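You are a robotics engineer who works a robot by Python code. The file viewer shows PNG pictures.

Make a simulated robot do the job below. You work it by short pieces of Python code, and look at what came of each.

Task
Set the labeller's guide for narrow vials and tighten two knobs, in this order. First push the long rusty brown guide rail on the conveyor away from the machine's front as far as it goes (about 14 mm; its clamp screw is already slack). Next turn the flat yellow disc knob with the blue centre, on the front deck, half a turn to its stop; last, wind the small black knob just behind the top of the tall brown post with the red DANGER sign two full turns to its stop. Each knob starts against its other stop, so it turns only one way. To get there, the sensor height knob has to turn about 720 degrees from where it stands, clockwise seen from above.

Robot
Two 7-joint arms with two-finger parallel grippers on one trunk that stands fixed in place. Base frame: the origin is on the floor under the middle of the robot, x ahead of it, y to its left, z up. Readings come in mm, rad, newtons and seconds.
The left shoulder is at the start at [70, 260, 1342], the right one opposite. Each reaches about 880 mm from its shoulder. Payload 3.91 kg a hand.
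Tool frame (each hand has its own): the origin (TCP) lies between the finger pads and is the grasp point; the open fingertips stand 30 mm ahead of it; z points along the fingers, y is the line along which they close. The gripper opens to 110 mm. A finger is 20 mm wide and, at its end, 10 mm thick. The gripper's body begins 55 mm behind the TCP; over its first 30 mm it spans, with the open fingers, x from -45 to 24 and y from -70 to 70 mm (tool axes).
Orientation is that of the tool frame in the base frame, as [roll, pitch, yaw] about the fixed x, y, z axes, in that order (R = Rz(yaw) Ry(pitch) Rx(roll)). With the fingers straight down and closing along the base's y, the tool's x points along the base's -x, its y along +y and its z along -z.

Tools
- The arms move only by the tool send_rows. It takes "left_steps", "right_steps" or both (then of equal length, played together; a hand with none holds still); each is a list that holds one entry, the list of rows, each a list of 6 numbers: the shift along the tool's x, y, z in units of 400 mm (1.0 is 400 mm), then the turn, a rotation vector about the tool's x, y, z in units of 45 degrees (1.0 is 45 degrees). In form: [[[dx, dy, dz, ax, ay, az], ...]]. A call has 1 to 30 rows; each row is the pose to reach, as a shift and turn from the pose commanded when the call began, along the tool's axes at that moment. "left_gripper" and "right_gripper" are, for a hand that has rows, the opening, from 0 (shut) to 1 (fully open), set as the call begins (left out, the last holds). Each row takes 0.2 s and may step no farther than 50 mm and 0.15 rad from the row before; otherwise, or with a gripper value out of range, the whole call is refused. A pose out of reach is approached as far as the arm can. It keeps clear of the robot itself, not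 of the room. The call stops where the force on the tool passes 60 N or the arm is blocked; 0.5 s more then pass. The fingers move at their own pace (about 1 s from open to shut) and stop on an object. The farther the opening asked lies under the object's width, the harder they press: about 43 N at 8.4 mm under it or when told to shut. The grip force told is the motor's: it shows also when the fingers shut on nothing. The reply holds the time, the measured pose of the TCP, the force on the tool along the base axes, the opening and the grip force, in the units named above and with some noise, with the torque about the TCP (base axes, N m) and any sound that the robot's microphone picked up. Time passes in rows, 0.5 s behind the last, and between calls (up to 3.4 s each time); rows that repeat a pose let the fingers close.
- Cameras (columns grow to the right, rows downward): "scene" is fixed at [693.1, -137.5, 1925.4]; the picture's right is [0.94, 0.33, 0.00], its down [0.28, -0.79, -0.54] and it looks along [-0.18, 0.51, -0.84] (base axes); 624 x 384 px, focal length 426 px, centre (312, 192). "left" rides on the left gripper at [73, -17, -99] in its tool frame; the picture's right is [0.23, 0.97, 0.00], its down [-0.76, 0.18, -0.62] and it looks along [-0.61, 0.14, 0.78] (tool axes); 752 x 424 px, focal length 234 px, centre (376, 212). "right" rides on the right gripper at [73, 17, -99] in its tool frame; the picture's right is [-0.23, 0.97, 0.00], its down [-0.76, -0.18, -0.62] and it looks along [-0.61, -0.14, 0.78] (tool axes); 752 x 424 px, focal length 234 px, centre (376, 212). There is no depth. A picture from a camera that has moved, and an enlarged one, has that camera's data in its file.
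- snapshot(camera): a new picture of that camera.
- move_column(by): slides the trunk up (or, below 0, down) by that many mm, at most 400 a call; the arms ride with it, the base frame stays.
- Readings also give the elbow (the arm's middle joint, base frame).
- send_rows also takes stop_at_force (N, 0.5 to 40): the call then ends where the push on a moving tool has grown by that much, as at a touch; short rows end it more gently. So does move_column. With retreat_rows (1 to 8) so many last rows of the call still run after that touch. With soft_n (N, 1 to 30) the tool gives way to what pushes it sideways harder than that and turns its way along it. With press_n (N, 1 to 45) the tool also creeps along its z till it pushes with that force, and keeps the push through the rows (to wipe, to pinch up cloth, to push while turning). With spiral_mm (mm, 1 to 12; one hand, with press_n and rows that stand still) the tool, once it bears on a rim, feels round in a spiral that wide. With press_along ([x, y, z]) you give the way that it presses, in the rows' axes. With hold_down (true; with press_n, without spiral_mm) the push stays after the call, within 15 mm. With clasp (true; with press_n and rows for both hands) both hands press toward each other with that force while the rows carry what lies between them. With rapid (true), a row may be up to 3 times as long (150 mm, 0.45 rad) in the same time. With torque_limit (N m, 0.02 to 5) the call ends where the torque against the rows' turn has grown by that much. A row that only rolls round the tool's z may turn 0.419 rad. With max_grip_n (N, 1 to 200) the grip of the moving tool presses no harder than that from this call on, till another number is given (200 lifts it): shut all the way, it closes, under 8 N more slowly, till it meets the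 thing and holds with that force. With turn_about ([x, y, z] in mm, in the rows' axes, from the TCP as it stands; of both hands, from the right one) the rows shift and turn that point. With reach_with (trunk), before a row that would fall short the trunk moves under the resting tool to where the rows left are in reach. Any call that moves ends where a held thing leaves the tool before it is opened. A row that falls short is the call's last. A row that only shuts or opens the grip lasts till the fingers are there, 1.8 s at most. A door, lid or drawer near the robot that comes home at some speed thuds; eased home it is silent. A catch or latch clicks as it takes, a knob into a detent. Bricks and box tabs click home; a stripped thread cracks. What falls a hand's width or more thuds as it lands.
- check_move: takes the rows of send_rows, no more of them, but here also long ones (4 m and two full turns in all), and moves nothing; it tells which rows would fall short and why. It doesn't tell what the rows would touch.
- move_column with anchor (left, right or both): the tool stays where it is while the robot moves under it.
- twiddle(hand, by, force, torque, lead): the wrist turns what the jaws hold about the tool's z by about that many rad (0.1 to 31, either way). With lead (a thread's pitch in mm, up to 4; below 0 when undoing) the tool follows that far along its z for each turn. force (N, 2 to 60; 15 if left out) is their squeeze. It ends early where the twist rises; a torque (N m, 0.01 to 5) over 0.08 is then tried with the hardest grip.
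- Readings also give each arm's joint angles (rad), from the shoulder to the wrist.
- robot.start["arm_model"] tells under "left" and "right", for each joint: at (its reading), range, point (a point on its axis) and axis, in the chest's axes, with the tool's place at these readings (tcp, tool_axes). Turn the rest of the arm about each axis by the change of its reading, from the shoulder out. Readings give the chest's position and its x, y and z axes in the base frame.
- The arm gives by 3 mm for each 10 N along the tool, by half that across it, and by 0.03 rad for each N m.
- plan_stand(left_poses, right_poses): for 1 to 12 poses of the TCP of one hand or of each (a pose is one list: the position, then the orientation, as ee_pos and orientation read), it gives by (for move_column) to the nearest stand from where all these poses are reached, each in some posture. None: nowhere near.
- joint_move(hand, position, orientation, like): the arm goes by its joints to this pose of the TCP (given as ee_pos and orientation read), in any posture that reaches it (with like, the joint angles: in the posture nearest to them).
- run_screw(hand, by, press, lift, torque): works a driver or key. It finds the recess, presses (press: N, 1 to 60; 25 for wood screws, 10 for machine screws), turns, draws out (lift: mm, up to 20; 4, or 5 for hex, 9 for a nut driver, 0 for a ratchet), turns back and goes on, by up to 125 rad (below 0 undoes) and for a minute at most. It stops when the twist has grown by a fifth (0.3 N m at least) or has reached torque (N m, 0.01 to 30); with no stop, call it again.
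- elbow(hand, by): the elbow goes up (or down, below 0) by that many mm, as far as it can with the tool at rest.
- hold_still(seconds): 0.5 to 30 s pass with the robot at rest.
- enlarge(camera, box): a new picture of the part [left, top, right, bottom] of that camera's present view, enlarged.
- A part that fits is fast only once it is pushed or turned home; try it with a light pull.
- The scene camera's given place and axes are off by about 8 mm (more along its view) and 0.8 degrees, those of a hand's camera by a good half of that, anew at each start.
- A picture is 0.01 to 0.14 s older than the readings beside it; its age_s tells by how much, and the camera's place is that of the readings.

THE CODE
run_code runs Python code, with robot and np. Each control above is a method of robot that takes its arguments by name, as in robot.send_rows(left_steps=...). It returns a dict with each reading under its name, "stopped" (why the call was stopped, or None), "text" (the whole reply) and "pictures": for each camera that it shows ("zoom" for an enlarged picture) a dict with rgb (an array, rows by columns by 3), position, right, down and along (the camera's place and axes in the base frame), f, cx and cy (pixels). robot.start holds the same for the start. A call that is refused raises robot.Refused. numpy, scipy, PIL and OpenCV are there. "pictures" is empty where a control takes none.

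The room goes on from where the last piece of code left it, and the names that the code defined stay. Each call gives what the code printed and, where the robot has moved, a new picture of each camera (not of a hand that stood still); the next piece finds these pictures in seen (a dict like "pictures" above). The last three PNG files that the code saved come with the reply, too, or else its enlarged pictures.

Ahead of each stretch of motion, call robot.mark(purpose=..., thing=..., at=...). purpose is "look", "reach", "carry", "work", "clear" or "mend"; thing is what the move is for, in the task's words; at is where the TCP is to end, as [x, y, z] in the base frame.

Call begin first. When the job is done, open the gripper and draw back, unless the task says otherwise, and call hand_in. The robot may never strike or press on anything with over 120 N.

Request:
begin()

```text
The code runs in /workdir/runs/start0.
time: 0.0
left_ee_pos: [394.2, 437.6, 1436.8]
left_orientation: [-3.14, 0.002, 3.141]
left_contact_force: [0.4, 0.2, -0.9]
left_ft_torque: [0.01, -0.03, -0.02]
left_grip_width: 109.9
left_grip_force: 0.1
left_joint angles: [-0.131, 2.56, 0.38, 1.737, -1.459, 0.979, 2.072]
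left_elbow: [138.1, 457.2, 1657.5]
right_ee_pos: [387.5, 12.8, 1500.2]
right_orientation: [3.141, 0.0, -3.141]
right_contact_force: [0.9, 0.1, -0.1]
right_ft_torque: [0.01, 0.02, 0.0]
right_grip_width: 109.8
right_grip_force: 0.0
right_joint angles: [2.943, -0.115, -2.274, 1.494, -0.52, 1.412, -2.787]
right_elbow: [163.1, -188.8, 1702.3]
trunk travel left (down, up): [-852.0, 88.0]
chest position: [0.4, -0.0, 1341.6]
chest axes: [[1.0, 0.0004, -0.0001], [-0.0004, 1.0, -0.0002], [0.0001, 0.0002, 1.0]]
at 0 s; pictures: scene, right, left
```

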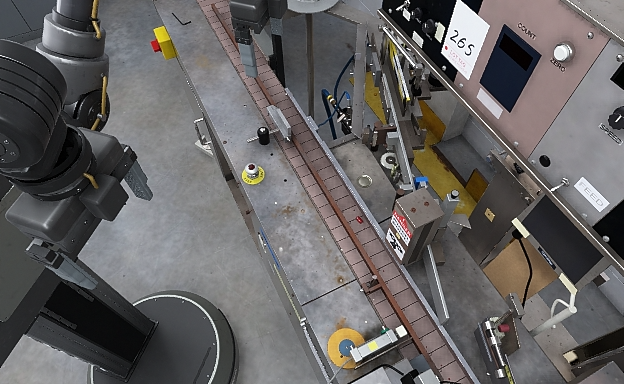

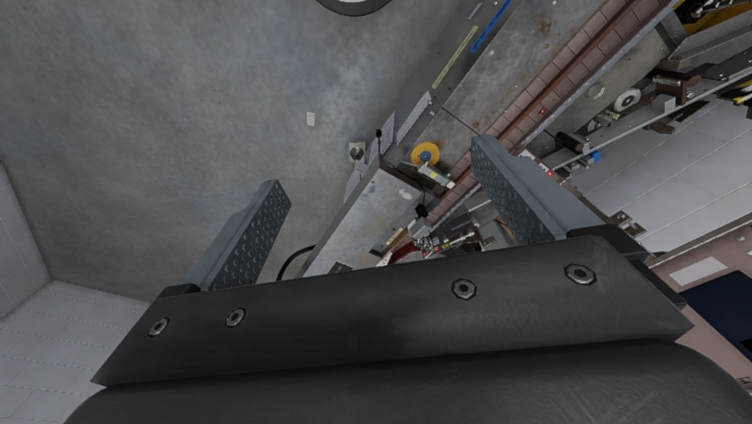

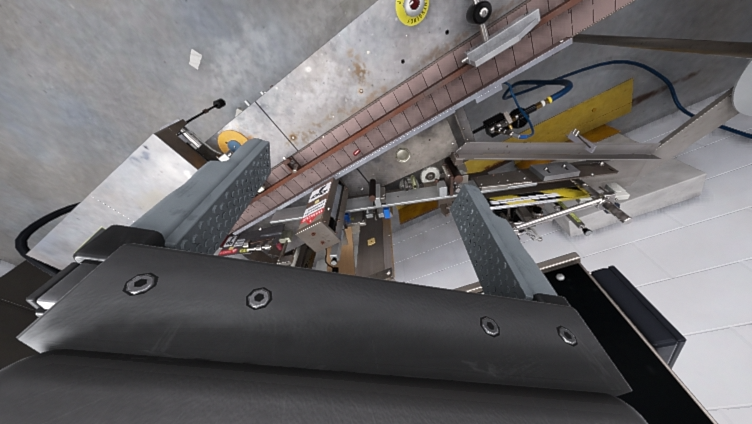

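```python
import json
from PIL import Image
print({k:v for k,v in robot.start.items() if k not in('pictures',)})
for k,p in robot.start['pictures'].items():
    print(k,{a:b for a,b in p.items() if a!='rgb'})
z=robot.enlarge(camera='scene',box=[310,250,470,384])
print(z['text'])
z=robot.enlarge(camera='scene',box=[360,160,500,280])
z=robot.enlarge(camera='scene',box=[220,80,400,240])
```

```text
{'stopped': None, 'text': 'time: 0.0\nleft_ee_pos: [394.2, 437.6, 1436.8]\nleft_orientation: [-3.14, 0.002, 3.141]\nleft_contact_force: [0.4, 0.2, -0.9]\nleft_ft_torque: [0.01, -0.03, -0.02]\nleft_grip_width: 109.9\nleft_grip_force: 0.1\nleft_joint angles: [-0.131, 2.56, 0.38, 1.737, -1.459, 0.979, 2.072]\nleft_elbow: [138.1, 457.2, 1657.5]\nright_ee_pos: [387.5, 12.8, 1500.2]\nright_orientation: [3.141, 0.0, -3.141]\nright_contact_force: [0.9, 0.1, -0.1]\nright_ft_torque: [0.01, 0.02, 0.0]\nright_grip_width: 109.8\nright_grip_force: 0.0\nright_joint angles: [2.943, -0.115, -2.274, 1.494, -0.52, 1.412, -2.787]\nright_elbow: [163.1, -188.8, 1702.3]\ntrunk travel left (down, up): [-852.0, 88.0]\nchest position: [0.4, -0.0, 1341.6]\nchest axes: [[1.0, 0.0004, -0.0001], [-0.0004, 1.0, -0.0002], [0.0001, 0.0002, 1.0]]', 'time': 0.0, 'left_ee_pos': [394.2, 437.6, 1436.8], 'left_orientation': [-3.14, 0.002, 3.141], 'left_contact_force': [0.4, 0.2, -0.9], 'left_ft_torque': [0.01, -0.03, -0.02], 'left_grip_width': 109.9, 'left_grip_force': 0.1, 'left_joint angles': [-0.131, 2.56, 0.38, 1.737, -1.459, 0.979, 2.072], 'left_elbow': [138.1, 457.2, 1657.5], 'right_ee_pos': [387.5, 12.8, 1500.2], 'right_orientation': [3.141, 0.0, -3.141], 'right_contact_force': [0.9, 0.1, -0.1], 'right_ft_torque': [0.01, 0.02, 0.0], 'right_grip_width': 109.8, 'right_grip_force': 0.0, 'right_joint angles': [2.943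, -0.115, -2.274, 1.494, -0.52, 1.412, -2.787], 'right_elbow': [163.1, -188.8, 1702.3], 'trunk travel left (down, up)': [-852.0, 88.0], 'chest position': [0.4, -0.0, 1341.6], 'chest axes': [[1.0, 0.0004, -0.0001], [-0.0004, 1.0, -0.0002], [0.0001, 0.0002, 1.0]], 'arm_model': {'left': {'at': [-0.13125, 2.56005, 0.38031, 1.73713, -1.45997, 0.97913, 2.07136], 'range': [[-1.15192, 2.96706], [-0.40143, 2.56563], [-2.56563, 2.56563], [0.03491, 2.51327], [-1.46608, 1.46608], [-2.00713, 2.00713], [-3.00197, 3.00197]], 'point': [[69.9, 187.5, 0.1], [69.9, 259.9, 0.1], [82.3, 322.2, 94.2], [140.6, 458.1, 316.1], [361.4, 381.2, 328.5], [392.5, 437.6, 285.4], [392.7, 437.5, 230.4]], 'axis': [[0.0, -1.0, -0.0002], [0.9914, 0.0, -0.1308], [-0.1093, -0.5492, -0.8285], [0.3014, 0.776, -0.5541], [-0.2646, -0.4903, -0.8304], [-0.8771, 0.4803, -0.0041], [-0.004, 0.0013, 1.0]], 'slides': [False, False, False, False, False, False, False], 'tcp': [393.2, 437.3, 95.4], 'tool_axes': [[-1.0, 0.0005, -0.004], [0.0005, 1.0, -0.0013], [0.004, -0.0013, -1.0]]}, 'right': {'at': [2.94175, -0.11432, -2.27504, 1.49313, -0.52028, 1.4118, -2.78712], 'range': [[-1.15192, 2.96706], [-0.40143, 2.56563], [-2.56563, 2.56563], [0.03491, 2.51327], [-1.46608, 1.46608], [-2.00713, 2.00713], [-3.00197, 3.00197]], 'point': [[69.9, -188.0, 0.0], [69.9, -260.4, 0.0], [92.2, -247.5, 110.6], [163.6, -193.8, 361.9], [314.5, -14.9, 360.6], [386.3, 11.7, 348.3], [386.3, 11.7, 293.3]], 'axis': [[0.0, -1.0, -0.0002], [0.9801, 0.0, -0.1984], [0.1971, 0.1139, 0.9737], [-0.7617, 0.6431, 0.0789], [0.1486, 0.0549, 0.9874], [-0.3473, 0.9377, 0.0001], [-0.0001, 0.0001, -1.0]], 'slides': [False, False, False, False, False, False, False], 'tcp': [386.3, 11.8, 158.3], 'tool_axes': [[-1.0, -0.0003, 0.0001], [-0.0003, 1.0, 0.0001], [-0.0001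, 0.0001, -1.0]]}}}
scene {'position': array([ 693.1, -137.5, 1925.4]), 'right': array([0.9437, 0.3307, 0.    ]), 'down': array([ 0.2777, -0.7925, -0.543 ]), 'along': array([-0.1796,  0.5125, -0.8397]), 'f': 425.9, 'cx': 312.0, 'cy': 192.0, 'age_s': 0.031}
right {'position': array([ 313.3,   29.6, 1597.7]), 'right': array([ 0.2269,  0.9739, -0.001 ]), 'down': array([ 0.7606, -0.1766,  0.6247]), 'along': array([ 0.6082, -0.1424, -0.7809]), 'f': 233.7, 'cx': 376.0, 'cy': 212.0, 'age_s': 0.042}
left {'position': array([ 318.7,  421.4, 1534.9]), 'right': array([-2.275e-01,  9.738e-01, -7.000e-04]), 'down': array([0.7585, 0.1777, 0.6271]), 'along': array([ 0.6107,  0.1422, -0.779 ]), 'f': 233.7, 'cx': 376.0, 'cy': 212.0, 'age_s': 0.055}
2.87 times; it has an f, cx and cy of its own
at 0 s; pictures: 002_zoom.png, 003_zoom.png, 004_zoom.png
```

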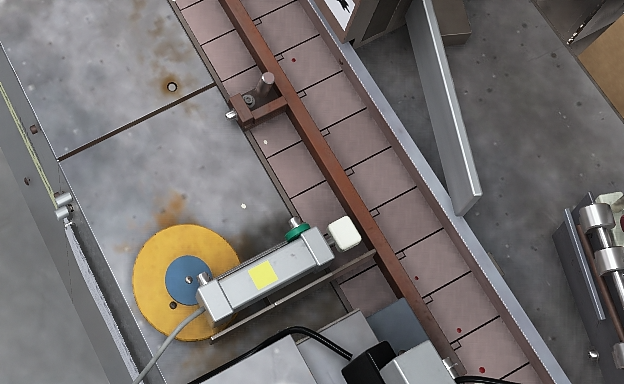

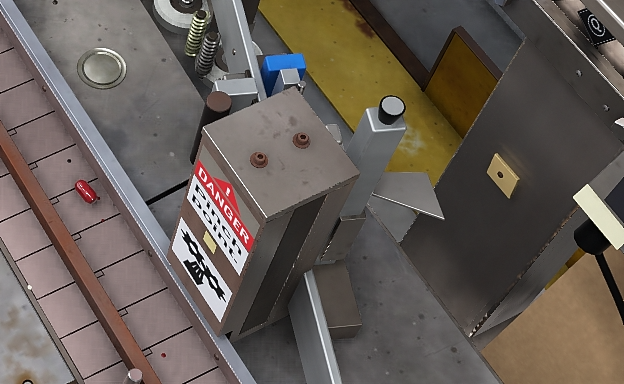

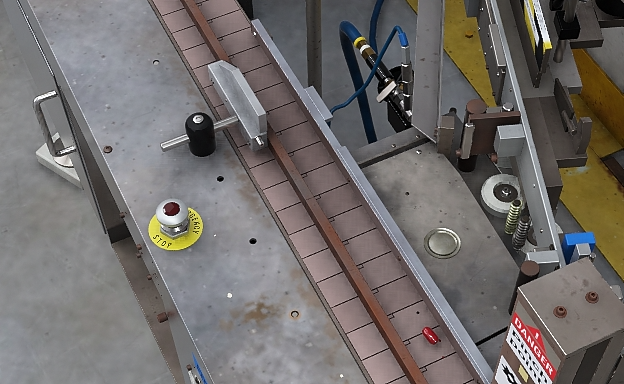

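```python
Z={}
def zoom(cam,box,name=None):
    r=robot.enlarge(camera=cam,box=box)
    p=r['pictures']['zoom']
    if name: Z[name]=p
    return p
p=zoom('left',[200,110,400,270],'l1'); print({a:b for a,b in p.items() if a!='rgb'},p['rgb'].shape)
p=zoom('right',[390,110,560,220],'r1'); print({a:b for a,b in p.items() if a!='rgb'},p['rgb'].shape)
p=zoom('right',[490,60,660,220],'r2'); print({a:b for a,b in p.items() if a!='rgb'},p['rgb'].shape)
```

```text
{'position': array([ 318.7,  421.4, 1534.9]), 'right': array([-2.275e-01,  9.738e-01, -7.000e-04]), 'down': array([0.7585, 0.1777, 0.6271]), 'along': array([ 0.6107,  0.1422, -0.779 ]), 'f': 619.2, 'cx': 577.4, 'cy': 270.3, 'age_s': 0.055} (424, 752, 3)
{'position': array([ 313.3,   29.6, 1597.7]), 'right': array([ 0.2269,  0.9739, -0.001 ]), 'down': array([ 0.7606, -0.1766,  0.6247]), 'along': array([ 0.6082, -0.1424, -0.7809]), 'f': 900.6, 'cx': -5.6, 'cy': 393.2, 'age_s': 0.042} (424, 752, 3)
{'position': array([ 313.3,   29.6, 1597.7]), 'right': array([ 0.2269,  0.9739, -0.001 ]), 'down': array([ 0.7606, -0.1766,  0.6247]), 'along': array([ 0.6082, -0.1424, -0.7809]), 'f': 619.2, 'cx': -151.4, 'cy': 402.8, 'age_s': 0.042} (424, 752, 3)
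at 0 s; pictures: 005_zoom.png, 006_zoom.png, 007_zoom.png
```

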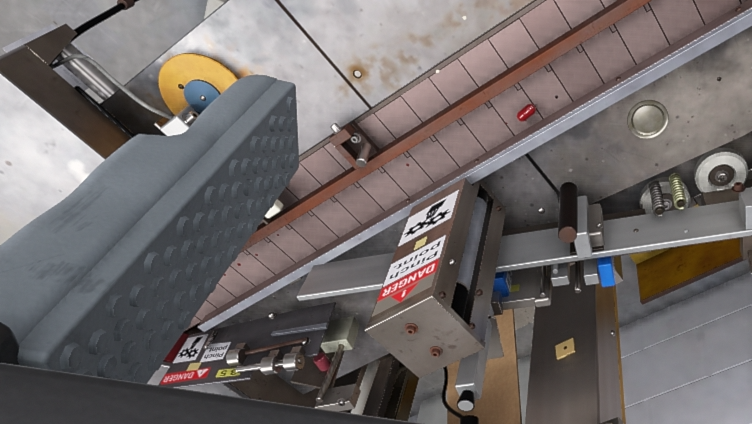

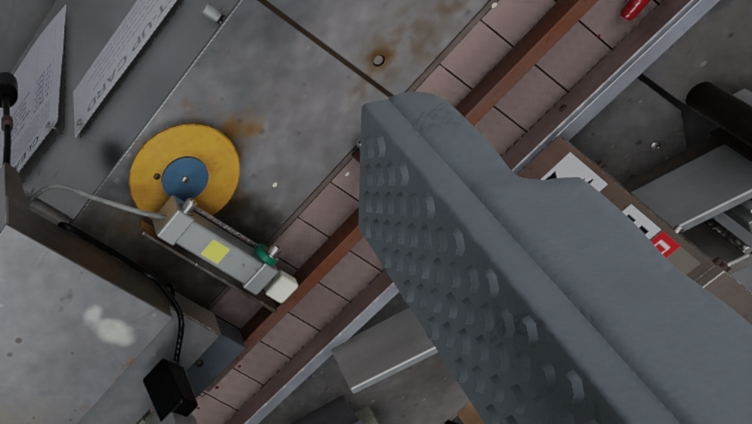

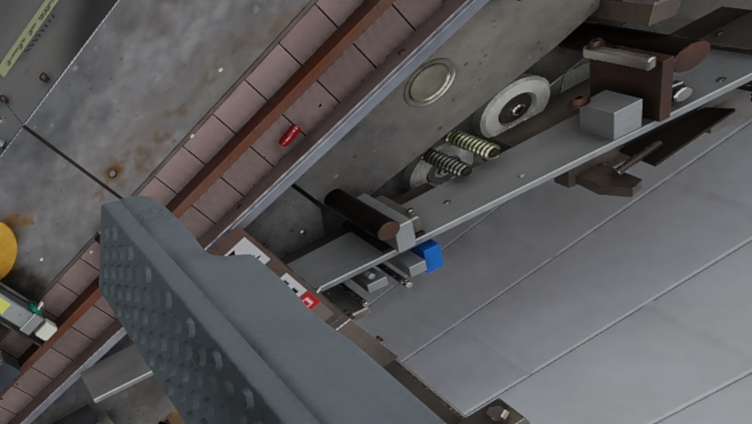

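```python
def ray(p,u,v):
    d=np.array(p['along'])+np.array(p['right'])*(u-p['cx'])/p['f']+np.array(p['down'])*(v-p['cy'])/p['f']
    return np.array(p['position'],float),d/np.linalg.norm(d)
def tri(*obs):
    A=np.zeros((3,3));b=np.zeros(3);rs=[]
    for p,u,v in obs:
        o,d=ray(p,u,v);M=np.eye(3)-np.outer(d,d);A+=M;b+=M@o;rs.append((o,d))
    x=np.linalg.solve(A,b)
    return x.round(1),[round(float(np.linalg.norm(np.cross(x-o,d))),1) for o,d in rs]
def onz(p,u,v,z):
    o,d=ray(p,u,v);return (o+d*(z-o[2])/d[2]).round(1)
def proj(p,x):
    d=np.array(x,float)-p['position'];w=d@p['along']
    return np.array([p['cx']+p['f']*(d@p['right'])/w,p['cy']+p['f']*(d@p['down'])/w])
p=zoom('scene',[320,300,424,384],'s1'); print({a:b for a,b in p.items() if a in('f','cx','cy')})
p=zoom('scene',[320,240,424,304],'s2'); print({a:b for a,b in p.items() if a in('f','cx','cy')})
p=zoom('scene',[385,170,489,234],'s3'); print({a:b for a,b in p.items() if a in('f','cx','cy')})
```

```text
{'f': 1946.9, 'cx': 37.7, 'cy': -493.7}
{'f': 2555.3, 'cx': -48.0, 'cy': -288.0}
{'f': 2555.3, 'cx': -438.0, 'cy': 132.0}
at 0 s; pictures: 008_zoom.png, 009_zoom.png, 010_zoom.png
```

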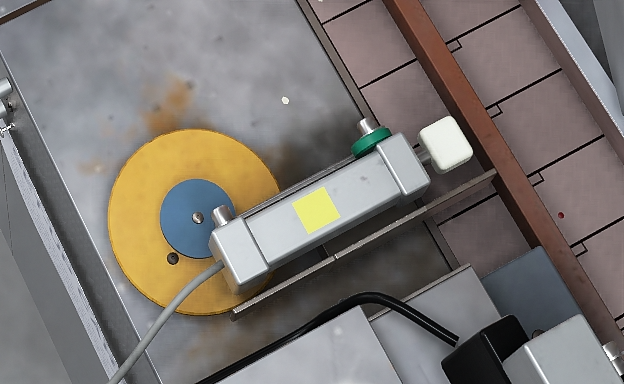

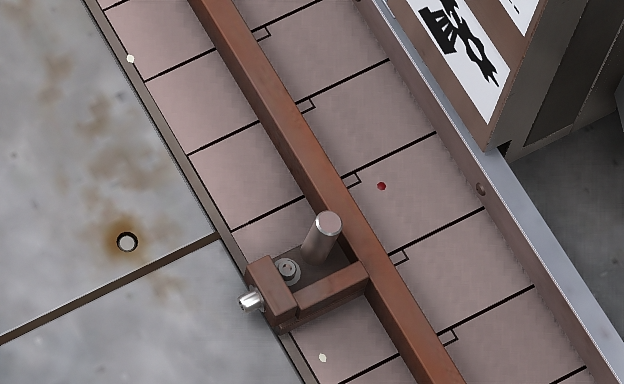

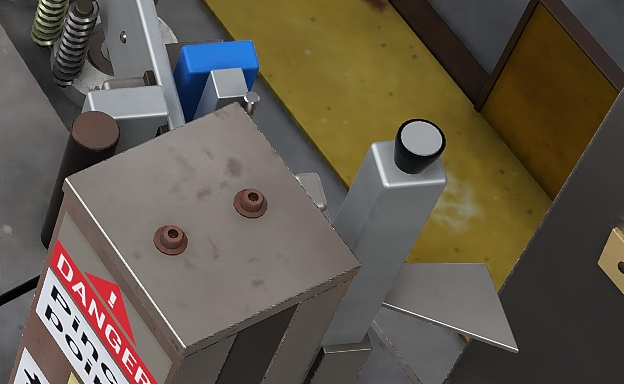

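```python
p=zoom('left',[205,115,330,185],'l2'); print({a:b for a,b in p.items() if a in('f','cx','cy')})
p=zoom('left',[265,205,390,275],'l3'); print({a:b for a,b in p.items() if a in('f','cx','cy')})
p=zoom('right',[380,125,505,195],'r3'); print({a:b for a,b in p.items() if a in('f','cx','cy')})
```

```text
{'f': 1405.7, 'cx': 1028.7, 'cy': 585.0}
{'f': 1405.7, 'cx': 667.8, 'cy': 43.6}
{'f': 1405.7, 'cx': -24.1, 'cy': 524.8}
at 0 s; pictures: 011_zoom.png, 012_zoom.png, 013_zoom.png
```

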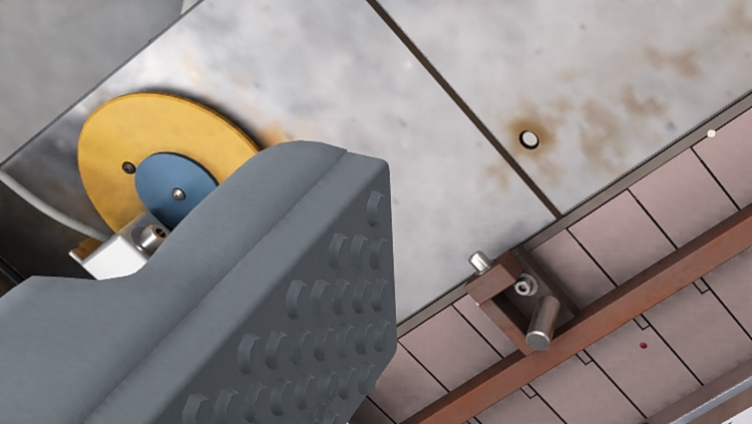

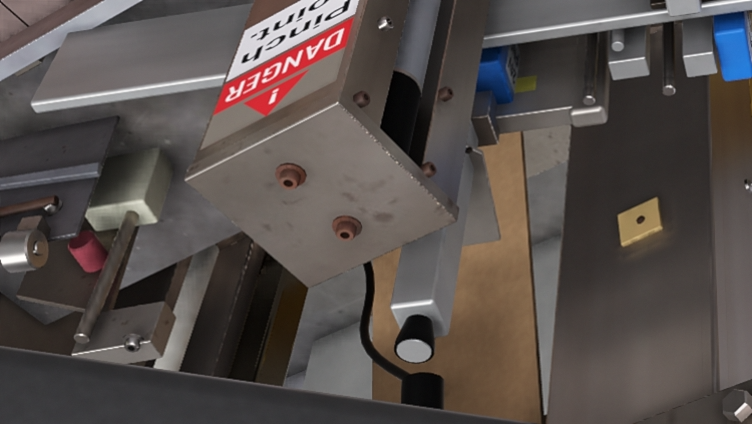

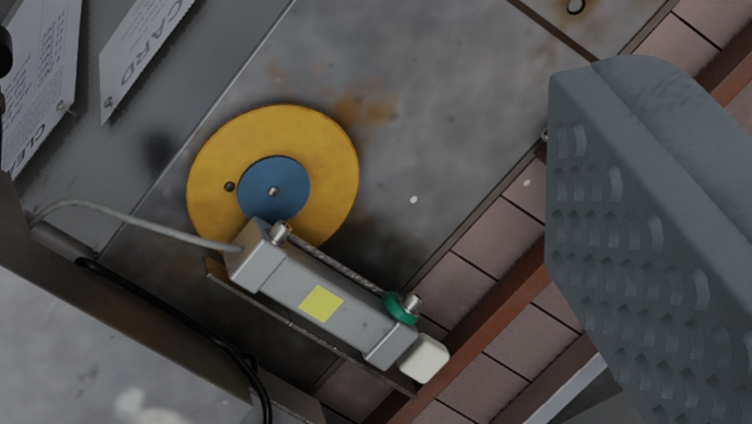

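```python
s1,s2,s3,l1,l2,l3,r1,r2,r3=[Z[k] for k in 's1 s2 s3 l1 l2 l3 r1 r2 r3'.split()]
F={
'disc screw':[(s1,198,218),(l2,178,194),(r3,274,191)],
'disc hole':[(s1,173,259),(l2,129,168),(r3,230,186.5)],
'deck hole':[(s2,127,241.5),(l2,529,139.5),(r3,575.5,5)],
'white dot':[(s1,285.5,100),(r3,413.5,199.5)],
'white dot belt':[(s2,322.5,357),(r3,527,183)],
'white dot 2':[(s2,130.5,59),(l2,711,133)],
'red dot':[(s2,381.5,186),(l2,643,345)],
'clamp post top':[(s2,328,223),(l2,537.5,341)],
'clamp screw':[(s2,287,268),(l2,524,287)],
'post screw1':[(s3,173,235),(l3,289,183)],
'post screw2':[(s3,253,198),(l3,345,234)],
'black knob top':[(s3,422,137),(l3,414,350)],
'post c1':[(s3,66,180),(l3,337,103)],
'post c2':[(s3,186,350),(l3,186,179)],
'post c3':[(s3,360,267),(l3,309,288)],
'post c4':[(s3,237,102),(l3,457,217)],
'yellow sq':[(s1,316,211),(r3,321,303)],
'white cube':[(s1,445,143),(r3,426,358)],
'nipple':[(s1,220,211),(r3,279,231)],
'nipple2':[(s1,365,124),(r3,413,301)],
'cable in':[(s1,221,264),(r3,240,249)],
'plate corner':[(s1,233,315),(r3,207,272)],
'plate corner2':[(s1,495,173),(r3,415,396)],
}
for k,o in F.items(): print(k,tri(*o))
```

```text
disc screw (array([679.1, 103.7, 902.7]), [14.5, 12.0, 10.6])
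disc hole (array([672.9,  81.5, 899.2]), [14.6, 12.0, 10.5])
deck hole (array([618.4, 260.4, 892.3]), [13.2, 10.5, 10.8])
white dot (array([719.6, 194.6, 851. ]), [2.3, 2.3])
white dot belt (array([722.9, 256.8, 852.3]), [1.6, 1.6])
white dot 2 (array([600.3, 338.8, 893.7]), [9.6, 9.6])
red dot (array([719.4, 315.4, 896.3]), [10.0, 10.0])
clamp post top (array([701.5, 273.5, 940.2]), [9.7, 9.7])
clamp screw (array([690.3, 260.1, 913.2]), [10.3, 10.3])
post screw1 (array([ 741.6,  368.4, 1136.1]), [6.7, 6.7])
post screw2 (array([ 765.7,  392.8, 1136.5]), [6.8, 6.8])
black knob top (array([ 817.2,  429.2, 1149.5]), [6.9, 6.9])
post c1 (array([ 700.2,  382.8, 1129.8]), [6.7, 6.7])
post c2 (array([ 755.5,  327.3, 1130.3]), [7.3, 7.3])
post c3 (array([ 807.8,  380.1, 1131.9]), [6.6, 6.6])
post c4 (array([ 752.8,  436.7, 1129.6]), [7.0, 7.0])
yellow sq (array([748. , 131.3, 895.9]), [2.3, 2.3])
white cube (array([803.5, 189.2, 888.8]), [1.8, 1.8])
nipple (array([701.4, 114.7, 890.2]), [4.1, 4.1])
nipple2 (array([761.2, 183.3, 891.8]), [2.5, 2.5])
cable in (array([709.4,  91.9, 886.2]), [3.2, 3.2])
plate corner (array([722.2,  71.9, 881.4]), [2.8, 2.8])
plate corner2 (array([831.7, 183.2, 885.8]), [2.4, 2.4])
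at 0 s; pictures: none, as the robot has not moved
```

```python
p=zoom('scene',[80,140,184,204],'sf1'); print({a:b for a,b in p.items() if a in('f','cx','cy')})
p=zoom('scene',[20,235,124,299],'sf2'); print({a:b for a,b in p.items() if a in('f','cx','cy')})
p=zoom('scene',[205,0,335,84],'sf3'); print({a:b for a,b in p.items() if a in('f','cx','cy')})
from scipy.spatial.transform import Rotation as Rot
def RR(o): return Rot.from_euler('xyz',o).as_matrix()
st=robot.start
for h,ks in (('right',['sf1','sf2']),('left',['sf3'])):
    R=RR(st[h+'_orientation']);t=np.array(st[h+'_ee_pos'])
    for k in ks:
        for sy in(1,-1):
            print(h,k,sy,[ (x,y,proj(Z[k],t+R@np.array([x,sy*y,30])).round(0).tolist()) for x in(-10,10) for y in (55,65)])
```

```text
{'f': 2555.3, 'cx': 1392.0, 'cy': 312.0}
{'f': 2555.3, 'cx': 1752.0, 'cy': -258.0}
{'f': 1946.9, 'cx': 504.0, 'cy': 877.7}
right sf1 1 [(-10, 55, [394.0, 323.0]), (-10, 65, [419.0, 286.0]), (10, 55, [312.0, 297.0]), (10, 65, [337.0, 260.0])]
right sf1 -1 [(-10, 55, [86.0, 785.0]), (-10, 65, [55.0, 832.0]), (10, 55, [-3.0, 752.0]), (10, 65, [-35.0, 799.0])]
right sf2 1 [(-10, 55, [754.0, -247.0]), (-10, 65, [779.0, -284.0]), (10, 55, [672.0, -273.0]), (10, 65, [697.0, -310.0])]
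right sf2 -1 [(-10, 55, [446.0, 215.0]), (-10, 65, [415.0, 262.0]), (10, 55, [357.0, 182.0]), (10, 65, [325.0, 229.0])]
left sf3 1 [(-10, 55, [350.0, 162.0]), (-10, 65, [359.0, 148.0]), (10, 55, [305.0, 152.0]), (10, 65, [314.0, 138.0])]
left sf3 -1 [(-10, 55, [244.0, 333.0]), (-10, 65, [234.0, 350.0]), (10, 55, [197.0, 322.0]), (10, 65, [186.0, 338.0])]
at 0 s; pictures: 014_zoom.png, 015_zoom.png, 016_zoom.png
```

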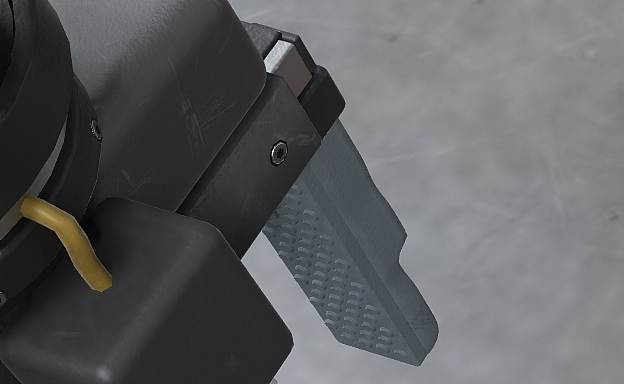

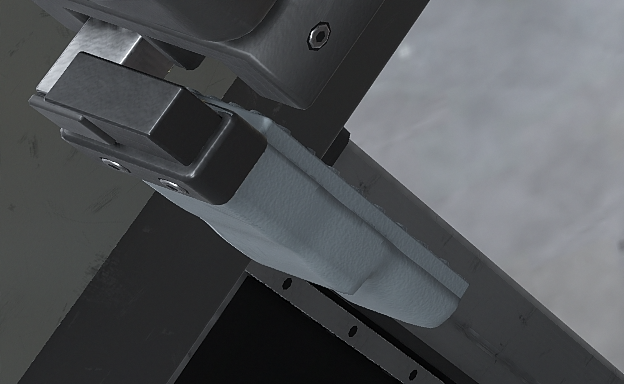

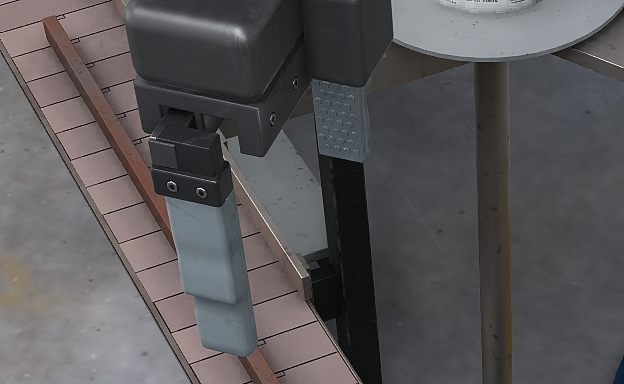

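```python
import cv2
p=zoom('right',[225,160,350,230],'rf1')
p=zoom('left',[410,165,535,235],'lf1')
p=zoom('left',[360,0,560,112],'l4')
for h,ks in (('right',['r3','rf1']),('left',['l2','lf1'])):
    R=RR(st[h+'_orientation']);t=np.array(st[h+'_ee_pos'])
    for k in ks:
        for sy in(1,-1):
            print(h,k,sy,[ (x,y,proj(Z[k],t+R@np.array([x,sy*y,30])).round(0).tolist()) for x in(-10,10) for y in (55,)])
```

```text
right r3 1 [(-10, 55, [522.0, 308.0]), (10, 55, [524.0, 128.0])]
right r3 -1 [(-10, 55, [-466.0, 499.0]), (10, 55, [-545.0, 354.0])]
right rf1 1 [(-10, 55, [1455.0, 98.0]), (10, 55, [1456.0, -82.0])]
right rf1 -1 [(-10, 55, [466.0, 289.0]), (10, 55, [387.0, 143.0])]
left l2 1 [(-10, 55, [1461.0, 561.0]), (10, 55, [1539.0, 416.0])]
left l2 -1 [(-10, 55, [479.0, 371.0]), (10, 55, [477.0, 192.0])]
left lf1 1 [(-10, 55, [228.0, 260.0]), (10, 55, [306.0, 116.0])]
left lf1 -1 [(-10, 55, [-754.0, 70.0]), (10, 55, [-756.0, -108.0])]
at 0 s; pictures: 017_zoom.png, 018_zoom.png, 019_zoom.png
```

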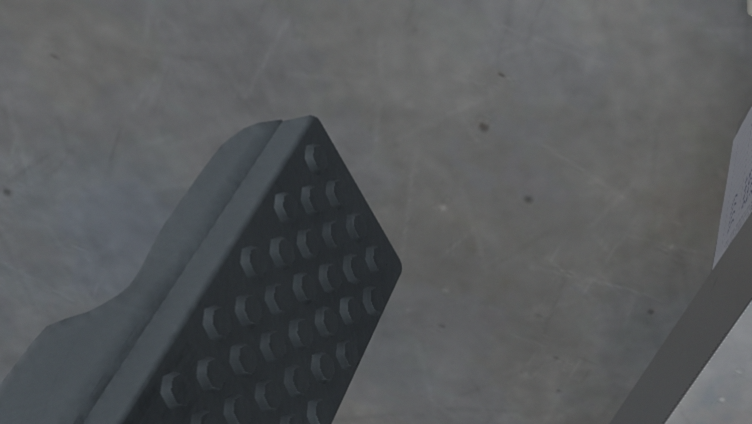

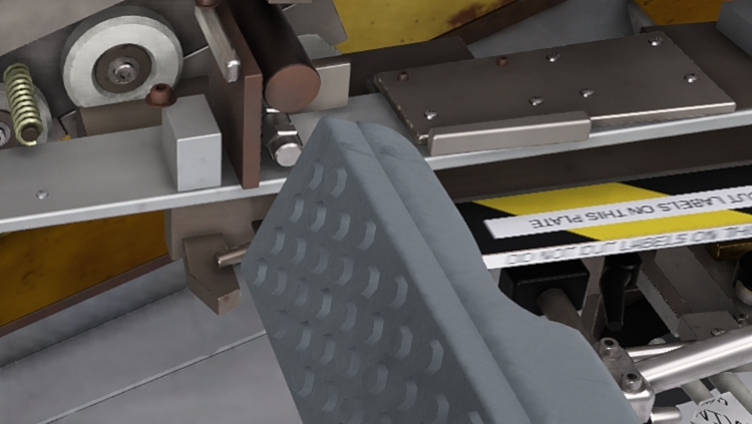

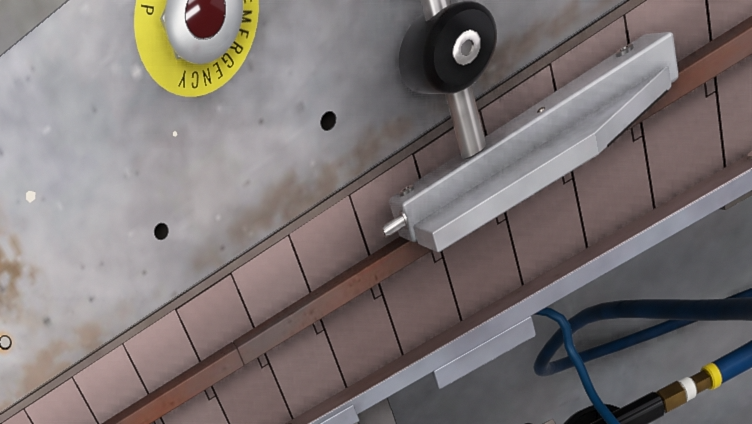

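```python
p=zoom('scene',[235,95,365,175],'s4')
p=zoom('scene',[235,160,391,256],'s5')
p=zoom('right',[520,0,680,90],'r4')
```

```text
at 0 s; pictures: 020_zoom.png, 021_zoom.png, 022_zoom.png
```

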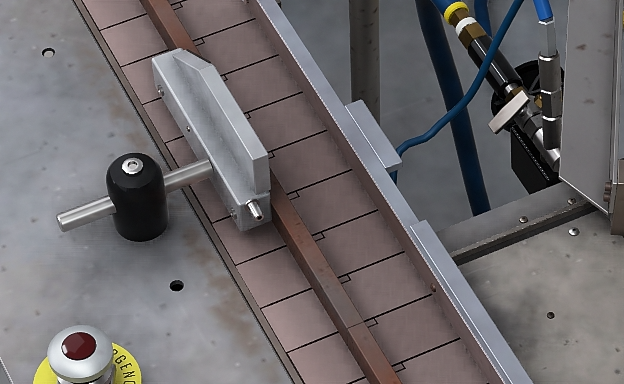

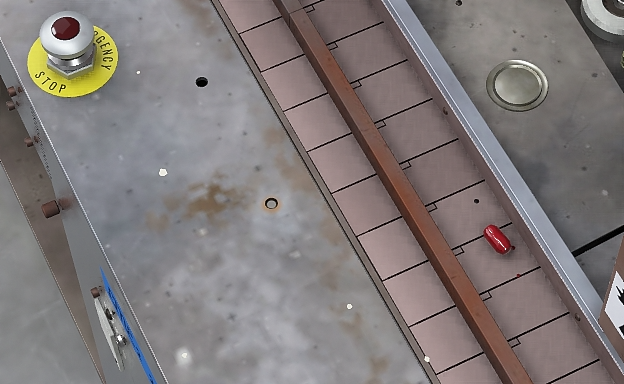

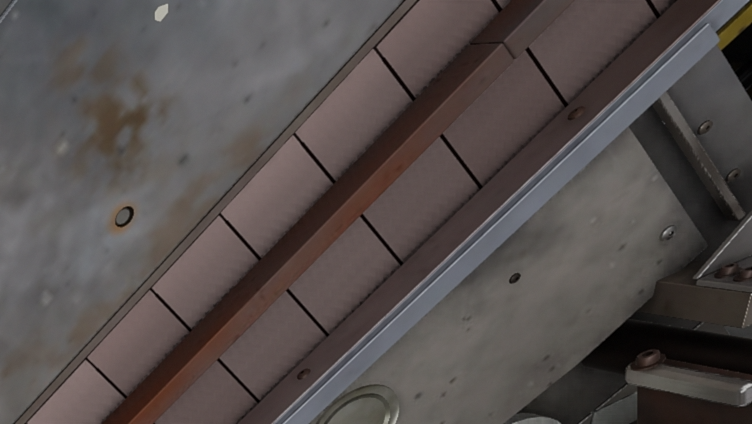

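```python
from scipy.optimize import least_squares
s4,s5,l4,r4,lf1,rf1,sf1,sf2,sf3=[Z[k] for k in 's4 s5 l4 r4 lf1 rf1 sf1 sf2 sf3'.split()]
for k,p in Z.items(): p['cam']={'s':'scene','l':'left','r':'right'}[k[0]]; p['shot']=p['cam']+'0'
F.update({
'hole A':[(s4,177,286),(l4,328,120.5)],
'hole B':[(s5,201.5,82),(l4,161,231)],
'white3':[(s5,163,172.5),(l4,30.5,196),(r4,162,12)],
'white4':[(s5,138,72.5),(l4,175,133.5)],
'ring hole':[(s5,271.5,203.5),(l4,5,342),(r4,124,216)],
'black post screw':[(s4,133,165),(l4,467,46)],
'pin end':[(s4,257,216),(l4,386,231)],
'small hole back':[(s4,550.5,315),(r4,514.5,278)],
'screw back':[(s4,574,232),(r4,668,233)],
'screw back2':[(s4,523,219),(r4,704,127)],
'rail screw':[(s4,434,288),(r4,575,113)],
'rail screw2':[(s5,445,111),(r4,304,374)],
'plug':[(s5,518,85.5),(l1,648,119),(r2,430,82)],
'pill':[(s5,497.5,239),(l1,526.5,112),(r2,290,135)],
'white5':[(s5,349.5,306.5),(l1,464.5,18),(r2,220.5,70)],
})
FING=[('right',-1,1,sf1,419,366),('right',1,1,sf1,338,341),('right',-1,-1,sf2,468,286),('left',-1,1,sf3,364,162),('left',1,1,sf3,319,152),
('right',-1,1,r3,546,258),('right',1,1,r3,549,72),('right',-1,-1,rf1,403,268),('right',1,-1,rf1,317,114),
('left',-1,-1,l2,398,346),('left',1,-1,l2,388,160),('left',-1,1,lf1,240,268),('left',1,1,lf1,324,115)]
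CAMS=['scene','left','right']
def corr(p,c,e=None):
    B=np.array([p['right'],p['down'],p['along']],float).T
    U,_,Vt=np.linalg.svd(B);B=U@Vt
    if e is not None: c=c+e
    B2=B@Rot.from_rotvec(c[3:]).as_matrix()
    q=dict(p);q['position']=np.array(p['position'])+B@c[:3];q['right'],q['down'],q['along']=B2.T
    return q
CAL={c:np.zeros(6) for c in CAMS};SH={}
DECK=['white dot','white3','white4','white5','hole A','hole B','ring hole','deck hole']
def BA(verbose=True):
    names=list(F)
    shots=sorted({p['shot'] for o in F.values() for p,_,_ in o if p['cam']!='scene'})
    X0=np.array([tri(*[(corr(p,CAL[p['cam']]),u,v) for p,u,v in F[n]])[0] for n in names])
    ns=len(shots)
    x0=np.r_[np.concatenate([CAL[c] for c in CAMS]),[10,56,28],np.zeros(6*ns),X0.ravel()]
    def res(x,det=False):
        C={c:x[6*i:6*i+6] for i,c in enumerate(CAMS)};fp=x[18:21]
        E={s:x[21+6*i:27+6*i] for i,s in enumerate(shots)}
        X=x[21+6*ns:].reshape(-1,3);r=[];cache={};D={}
        def cp(p):
            if id(p) not in cache: cache[id(p)]=corr(p,C[p['cam']],E.get(p['shot']))
            return cache[id(p)]
        for n,xx in zip(names,X):
            D[n]=[]
            for p,u,v in F[n]:
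                e=proj(cp(p),xx)-[u,v]; r+=list(e/1.2); D[n].append(round(float(np.hypot(*e)),1))
        D['fing']=[]
        for h,sx,sy,p,u,v in FING:
            pt=np.array(st[h+'_ee_pos'])+RR(st[h+'_orientation'])@np.array([sx*fp[0],sy*fp[1],fp[2]])
            q=cp(p) if p['cam']=='scene' else corr(p,C[p['cam']])
            e=proj(q,pt)-[u,v]; r+=list(e/(4 if p['cam']=='scene' else 3)); D['fing'].append(round(float(np.hypot(*e)),1))
        for c in CAMS:
            s=(6,0.012) if c=='scene' else (3.5,0.007)
            r+=list(C[c][:3]/s[0]/np.array([1,1,1.5]))+list(C[c][3:]/s[1])
        for s in shots: r+=list(E[s][:3]/0.6)+list(E[s][3:]/0.002)
        r+=list((fp-[10,56,29])/[1,2,3])
        zs=np.array([X[names.index(n)][2] for n in DECK]); r+=list((zs-zs.mean())/0.7)
        zs=np.array([X[names.index('post c%d'%i)][2] for i in(1,2,3,4)]); r+=list((zs-zs.mean())/0.7)
        if det: return C,E,fp,dict(zip(names,X)),D
        return np.array(r)
    sol=least_squares(res,x0,loss='soft_l1',f_scale=2,x_scale='jac')
    C,E,fp,X,D=res(sol.x,True)
    CAL.update(C);SH.update(E)
    if verbose:
        for c in CAMS: print(c,C[c][:3].round(1),np.degrees(C[c][3:]).round(2))
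        print(fp,D['fing'])
        for n in names: print(n,X[n].round(1),D[n])
    return X
X=BA()
def cp(p): return corr(p,CAL[p['cam']],SH.get(p.get('shot')))
```

```text
scene [ -4.1 -10.6   9.3] [-0.31 -0.46  0.9 ]
left [2.3 1.  8. ] [-0.04  0.24 -0.35]
right [2.7 3.1 7.2] [-0.3  -0.05  0.09]
[ 9.67452149 56.36442461 27.86808399] [1.4, 1.1, 0.8, 2.3, 2.5, 4.3, 1.0, 3.2, 0.5, 2.9, 0.7, 4.7, 0.6]
disc screw [673.5 106.7 913.8] [0.4, 0.3, 0.5]
disc hole [667.4  84.8 910.5] [0.3, 0.2, 0.5]
deck hole [614.  260.3 904.1] [0.2, 0.3, 0.5]
white dot [700.1 179.8 904.3] [0.3, 0.3]
white dot belt [703.5 237.9 905.3] [0.0, 0.0]
white dot 2 [591.5 340.6 904. ] [0.0, 0.0]
red dot [708.7 317.9 904.1] [0.0, 0.1]
clamp post top [691.3 277.1 947.3] [0.5, 0.5]
clamp screw [680.2 263.7 920.8] [0.2, 0.2]
post screw1 [ 731.   371.6 1139.3] [0.4, 0.5]
post screw2 [ 754.9  395.5 1139.2] [0.0, 0.0]
black knob top [ 805.9  431.3 1151.1] [0.6, 0.7]
post c1 [ 690.3  385.5 1133.8] [0.3, 0.5]
post c2 [ 744.8  331.3 1133.3] [0.3, 0.3]
post c3 [ 796.6  383.1 1133.7] [1.1, 1.7]
post c4 [ 741.9  438.2 1133.2] [1.2, 1.6]
yellow sq [727.2 121.2 944.2] [0.4, 0.4]
white cube [780.  175.5 936. ] [0.9, 1.0]
nipple [683.  106.  940.4] [2.4, 3.5]
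nipple2 [739.9 169.9 940. ] [0.8, 0.8]
cable in [690.3  84.2 936.6] [0.5, 0.6]
plate corner [702.3  65.4 931.9] [0.8, 0.9]
plate corner2 [806.8 169.8 932.6] [0.2, 0.3]
hole A [302.  574.5 904.3] [0.0, 0.0]
hole B [374.3 498.9 904.3] [0.2, 0.1]
white3 [375.7 419.2 904.5] [0.4, 0.5, 0.7]
white4 [327.7 492.4 904.3] [0.5, 0.3]
ring hole [455.9 419.4 904.2] [0.3, 0.4, 0.1]
black post screw [261.  616.3 958.3] [0.9, 0.6]
pin end [341.5 619.6 936.1] [1.0, 0.8]
small hole back [531.1 624.4 905.8] [0.2, 0.1]
screw back [527.  692.5 905.9] [0.3, 0.2]
screw back2 [488.3 713.7 878.6] [0.8, 0.4]
rail screw [458.9 613.1 918. ] [0.1, 0.1]
rail screw2 [550.2 520.5 919.6] [0.6, 0.3]
plug [591.6 568.  903.8] [0.5, 0.5, 0.7]
pill [611.7 438.1 909.9] [0.1, 0.4, 0.2]
white5 [531.9 361.1 904.3] [0.3, 0.2, 0.2]
at 0 s; pictures: none, as the robot has not moved
```

```python
Ua=np.array([1,-1,0])/np.sqrt(2);Wa=np.array([1,1,0])/np.sqrt(2);Za=np.array([0,0,1.])
M=np.array([Ua,Wa,Za])
def m(x): return (M@np.array(x,float)).round(1)
def b(u,w,z): return M.T@np.array([u,w,z],float)
for n,x in X.items(): print(n,m(x))
def ortho(p,z,u0,u1,w0,w1,sc=5,grid=10):
    q=cp(p)
    us=np.arange(u0,u1,1/sc);ws=np.arange(w1,w0,-1/sc)
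    uu,ww=np.meshgrid(us,ws)
    P=uu[...,None]*Ua+ww[...,None]*Wa+z*Za-q['position']
    d=P@q['along']
    mx=(q['cx']+q['f']*(P@q['right'])/d).astype('f4');my=(q['cy']+q['f']*(P@q['down'])/d).astype('f4')
    im=cv2.remap(np.ascontiguousarray(p['rgb']),mx,my,cv2.INTER_CUBIC)
    ov=im.copy()
    for u in range(int(np.ceil(u0/grid)*grid),int(u1),grid):
        x=int((u-u0)*sc);cv2.line(ov,(x,0),(x,im.shape[0]),(0,255,255),1)
    for w in range(int(np.ceil(w0/grid)*grid),int(w1),grid):
        y=int((w1-w)*sc);cv2.line(ov,(0,y),(im.shape[1],y),(0,255,255),1)
    im=cv2.addWeighted(im,.8,ov,.2,0)
    for u in range(int(np.ceil(u0/grid)*grid),int(u1),grid*2):
        cv2.putText(im,str(u),(int((u-u0)*sc)+1,12),0,.4,(0,255,0),1)
    for w in range(int(np.ceil(w0/grid)*grid),int(w1),grid*2):
        cv2.putText(im,str(w),(0,int((w1-w)*sc)-1),0,.4,(0,255,0),1)
    return im
Image.fromarray(ortho(s1,910.5,340,500,490,710,4)).save('o1.png')
Image.fromarray(ortho(r3,910.5,340,500,490,710,4)).save('o2.png')
Image.fromarray(ortho(l2,910.5,240,500,490,730,4)).save('o3.png')
```

```text
disc screw [400.8 551.7 913.8]
disc hole [411.9 531.9 910.5]
deck hole [250.1 618.2 904.1]
white dot [367.9 622.1 904.3]
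white dot belt [329.2 665.7 905.3]
white dot 2 [177.4 659.1 904. ]
red dot [276.4 725.9 904.1]
clamp post top [292.9 684.8 947.3]
clamp screw [294.5 667.5 920.8]
post screw1 [ 254.2  779.7 1139.3]
post screw2 [ 254.1  813.4 1139.2]
black knob top [ 264.9  874.8 1151.1]
post c1 [ 215.5  760.7 1133.8]
post c2 [ 292.4  761.  1133.3]
post c3 [ 292.4  834.1 1133.7]
post c4 [ 214.8  834.5 1133.2]
yellow sq [428.5 599.9 944.2]
white cube [427.5 675.6 936. ]
nipple [408.  557.9 940.4]
nipple2 [403.  643.3 940. ]
cable in [428.6 547.7 936.6]
plate corner [450.3 542.8 931.9]
plate corner2 [450.4 690.5 932.6]
hole A [-192.6  619.8  904.3]
hole B [-88.1 617.5 904.3]
white3 [-30.7 562.1 904.5]
white4 [-116.5  579.9  904.3]
ring hole [ 25.8 619.  904.2]
black post screw [-251.3  620.3  958.3]
pin end [-196.7  679.6  936.1]
small hole back [-66.  817.1 905.8]
screw back [-117.1  862.3  905.9]
screw back2 [-159.4  850.   878.6]
rail screw [-109.  758.  918.]
rail screw2 [ 21.  757.1 919.6]
plug [ 16.7 820.  903.8]
pill [122.8 742.3 909.9]
white5 [120.8 631.4 904.3]
at 0 s; pictures: o1.png, o2.png, o3.png
```

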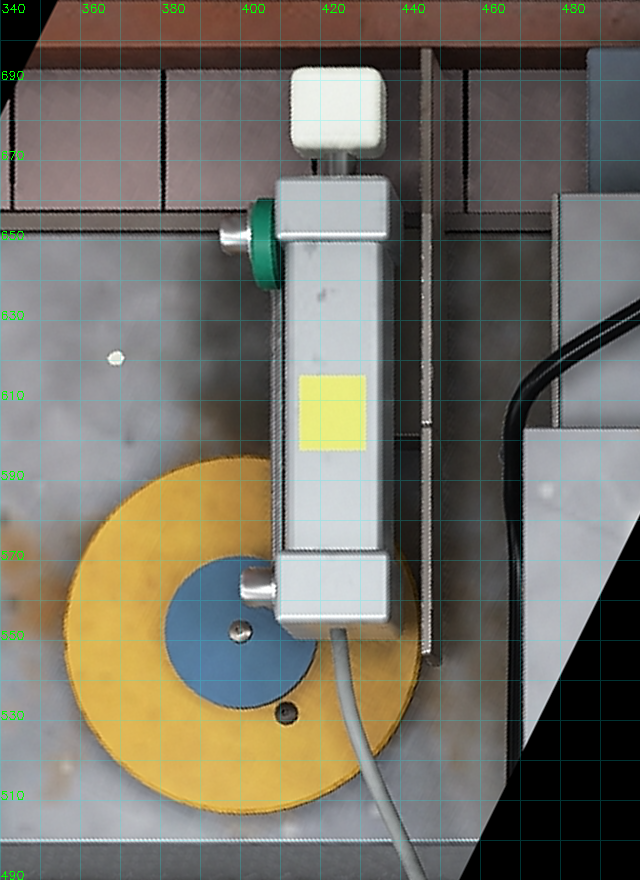

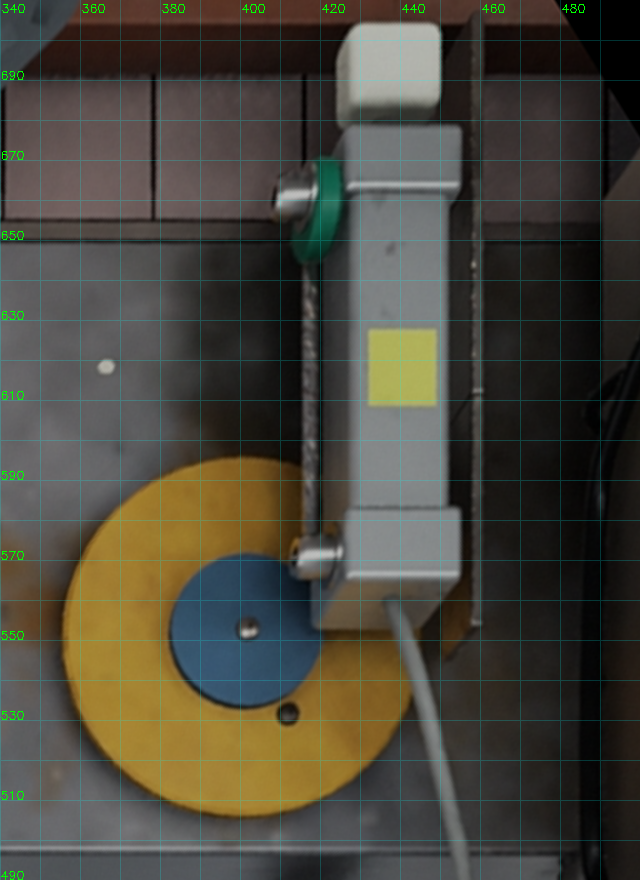

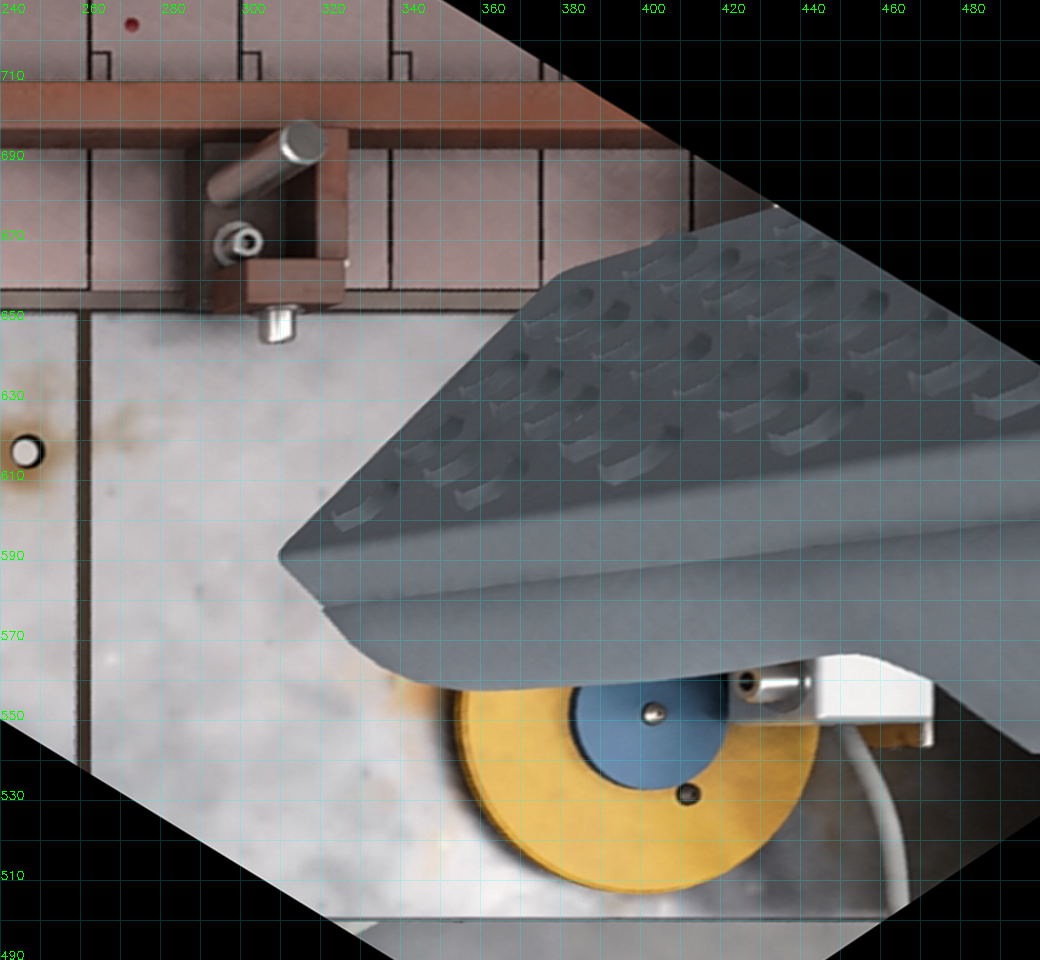

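```python
def zoom(cam,box,name,shot=None):
    r=robot.enlarge(camera=cam,box=box)
    p=r['pictures']['zoom'];p['cam']=cam;p['shot']=shot or cam+'0'
    Z[name]=p
    return p
s6=zoom('scene',[440,50,624,200],'s6')
r5=zoom('right',[590,200,752,320],'r5')
r6=zoom('right',[330,120,530,270],'r6')
```

```text
at 0 s; pictures: 023_zoom.png, 024_zoom.png, 025_zoom.png
```

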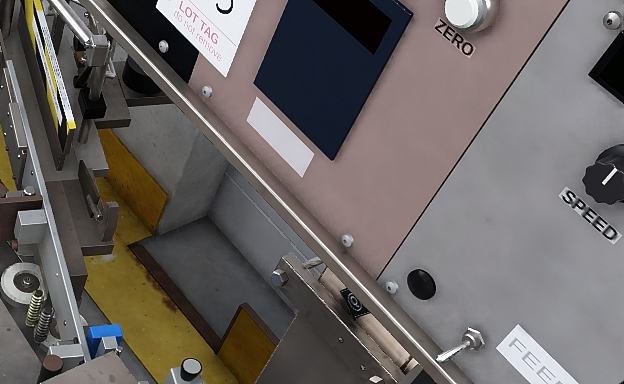

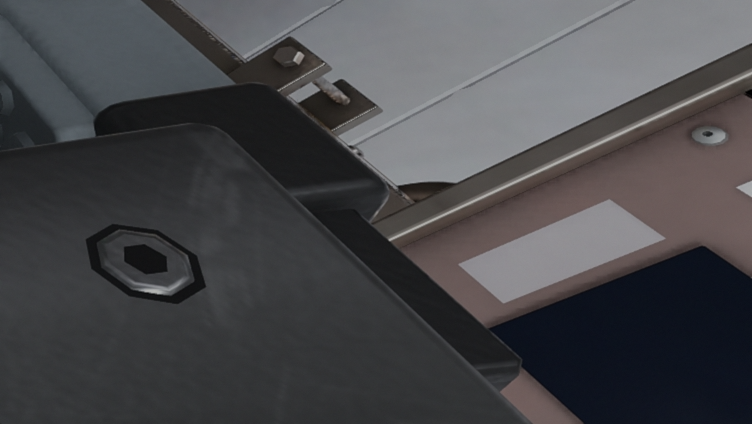

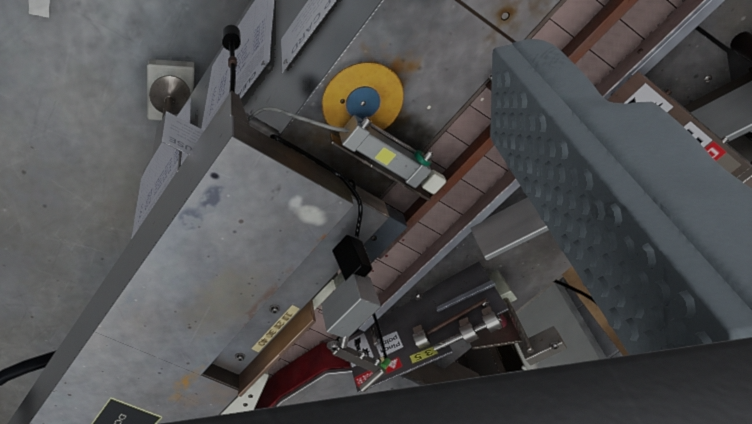

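```python
def T(*obs):
    x,r=tri(*[(cp(p),u,v) for p,u,v in obs]);return m(x),r
def OZ(p,u,v,z): return m(onz(cp(p),u,v,z))
print('panel screw',T((s6,207,91),(r5,709,134)))
print('label c',T((s6,247,119),(r5,611,199)),T((s6,302,177),(r5,458,265)),T((s6,314,155),(r5,504,303)))
print('display c',T((s6,254,83),(r5,703,246)))
print('hex',T((s6,278,277),(r5,287,57)))
print('box corner back',T((s1,360,306),(r1,171,318)))
print('box corner front',T((r6,233,135),(l1,2,72)))
print('low box corner',T((s1,470,264),(r1,216,314)))
print('rail joint top',T((s4,363,322),(l4,245,362),(r4,503,43)),T((s4,349,329),(l4,238,347),(r4,471,43)))
print('bracket',T((s2,247,265),(l2,497,268)),T((s2,277,320),(l2,467,293)),T((s2,298,308),(l2,479,305)),T((s2,267,254),(l2,514,277)))
print('col top',T((s3,373,144),(l3,433,302)),T((s3,386,186),(l3,391,308)))
# reach
def ori(R): return Rot.from_matrix(R).as_euler('xyz').tolist()
def toolR(az,tilt,cam_out=True):
    # fingers lean toward azimuth az by tilt from straight down; cam_out: tool x (camera side) is up/outward
    h=np.array([np.cos(az),np.sin(az),0]);z=h*np.sin(tilt)-Za*np.cos(tilt);x=h*np.cos(tilt)+Za*np.sin(tilt)
    if not cam_out:x=-x
    return np.array([x,np.cross(z,x),z]).T
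K=X['black knob top']
for tilt in(0,10,20,30,45):
    for co in(True,False):
        R=toolR(np.radians(13),np.radians(tilt),co);t=K-Za*8-R[:,2]*22
        print(tilt,co,robot.plan_stand(left_poses=[list(t)+ori(R)])['text'])
```

```text
panel screw (array([ 117.2,  949.4, 1301.1]), [0.1, 0.1])
label c (array([ 162.6,  950.1, 1309.9]), [0.0, 0.0]) (array([ 229.4,  948.4, 1310.6]), [0.1, 0.1]) (array([ 229.2,  948.7, 1334.8]), [0.8, 0.8])
display c (array([ 157.5,  947.5, 1344. ]), [0.4, 0.4])
hex (array([ 201.5, 1035.4, 1101.9]), [0.6, 0.6])
box corner back (array([479.7, 586.9, 988.1]), [0.4, 0.4])
box corner front (array([486. , 434.8, 974.5]), [3.7, 3.7])
low box corner (array([482.1, 655.1, 926.2]), [2.9, 2.9])
rail joint top (array([-103.1,  705.1,  918.1]), [2.7, 2.6, 3.8]) (array([-101.6,  696. ,  914. ]), [5.0, 1.5, 5.3])
bracket (array([290. , 650.5, 934.4]), [0.3, 0.3]) (array([313.9, 652.2, 929.6]), [1.5, 1.5]) (array([313.5, 660.7, 930.2]), [0.2, 0.2]) (array([288.7, 659.7, 931.3]), [0.8, 0.8])
col top (array([ 252.7,  867.9, 1134.9]), [0.3, 0.3]) (array([ 269.7,  861.1, 1135.5]), [0.3, 0.3])
0 True by: None
0 False by: None
10 True by: None
10 False by: None
20 True by: None
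20 False by: None
30 True by: 0.0
30 False by: 0.0
45 True by: 0.0
45 False by: 0.0
at 0 s; pictures: scene
```

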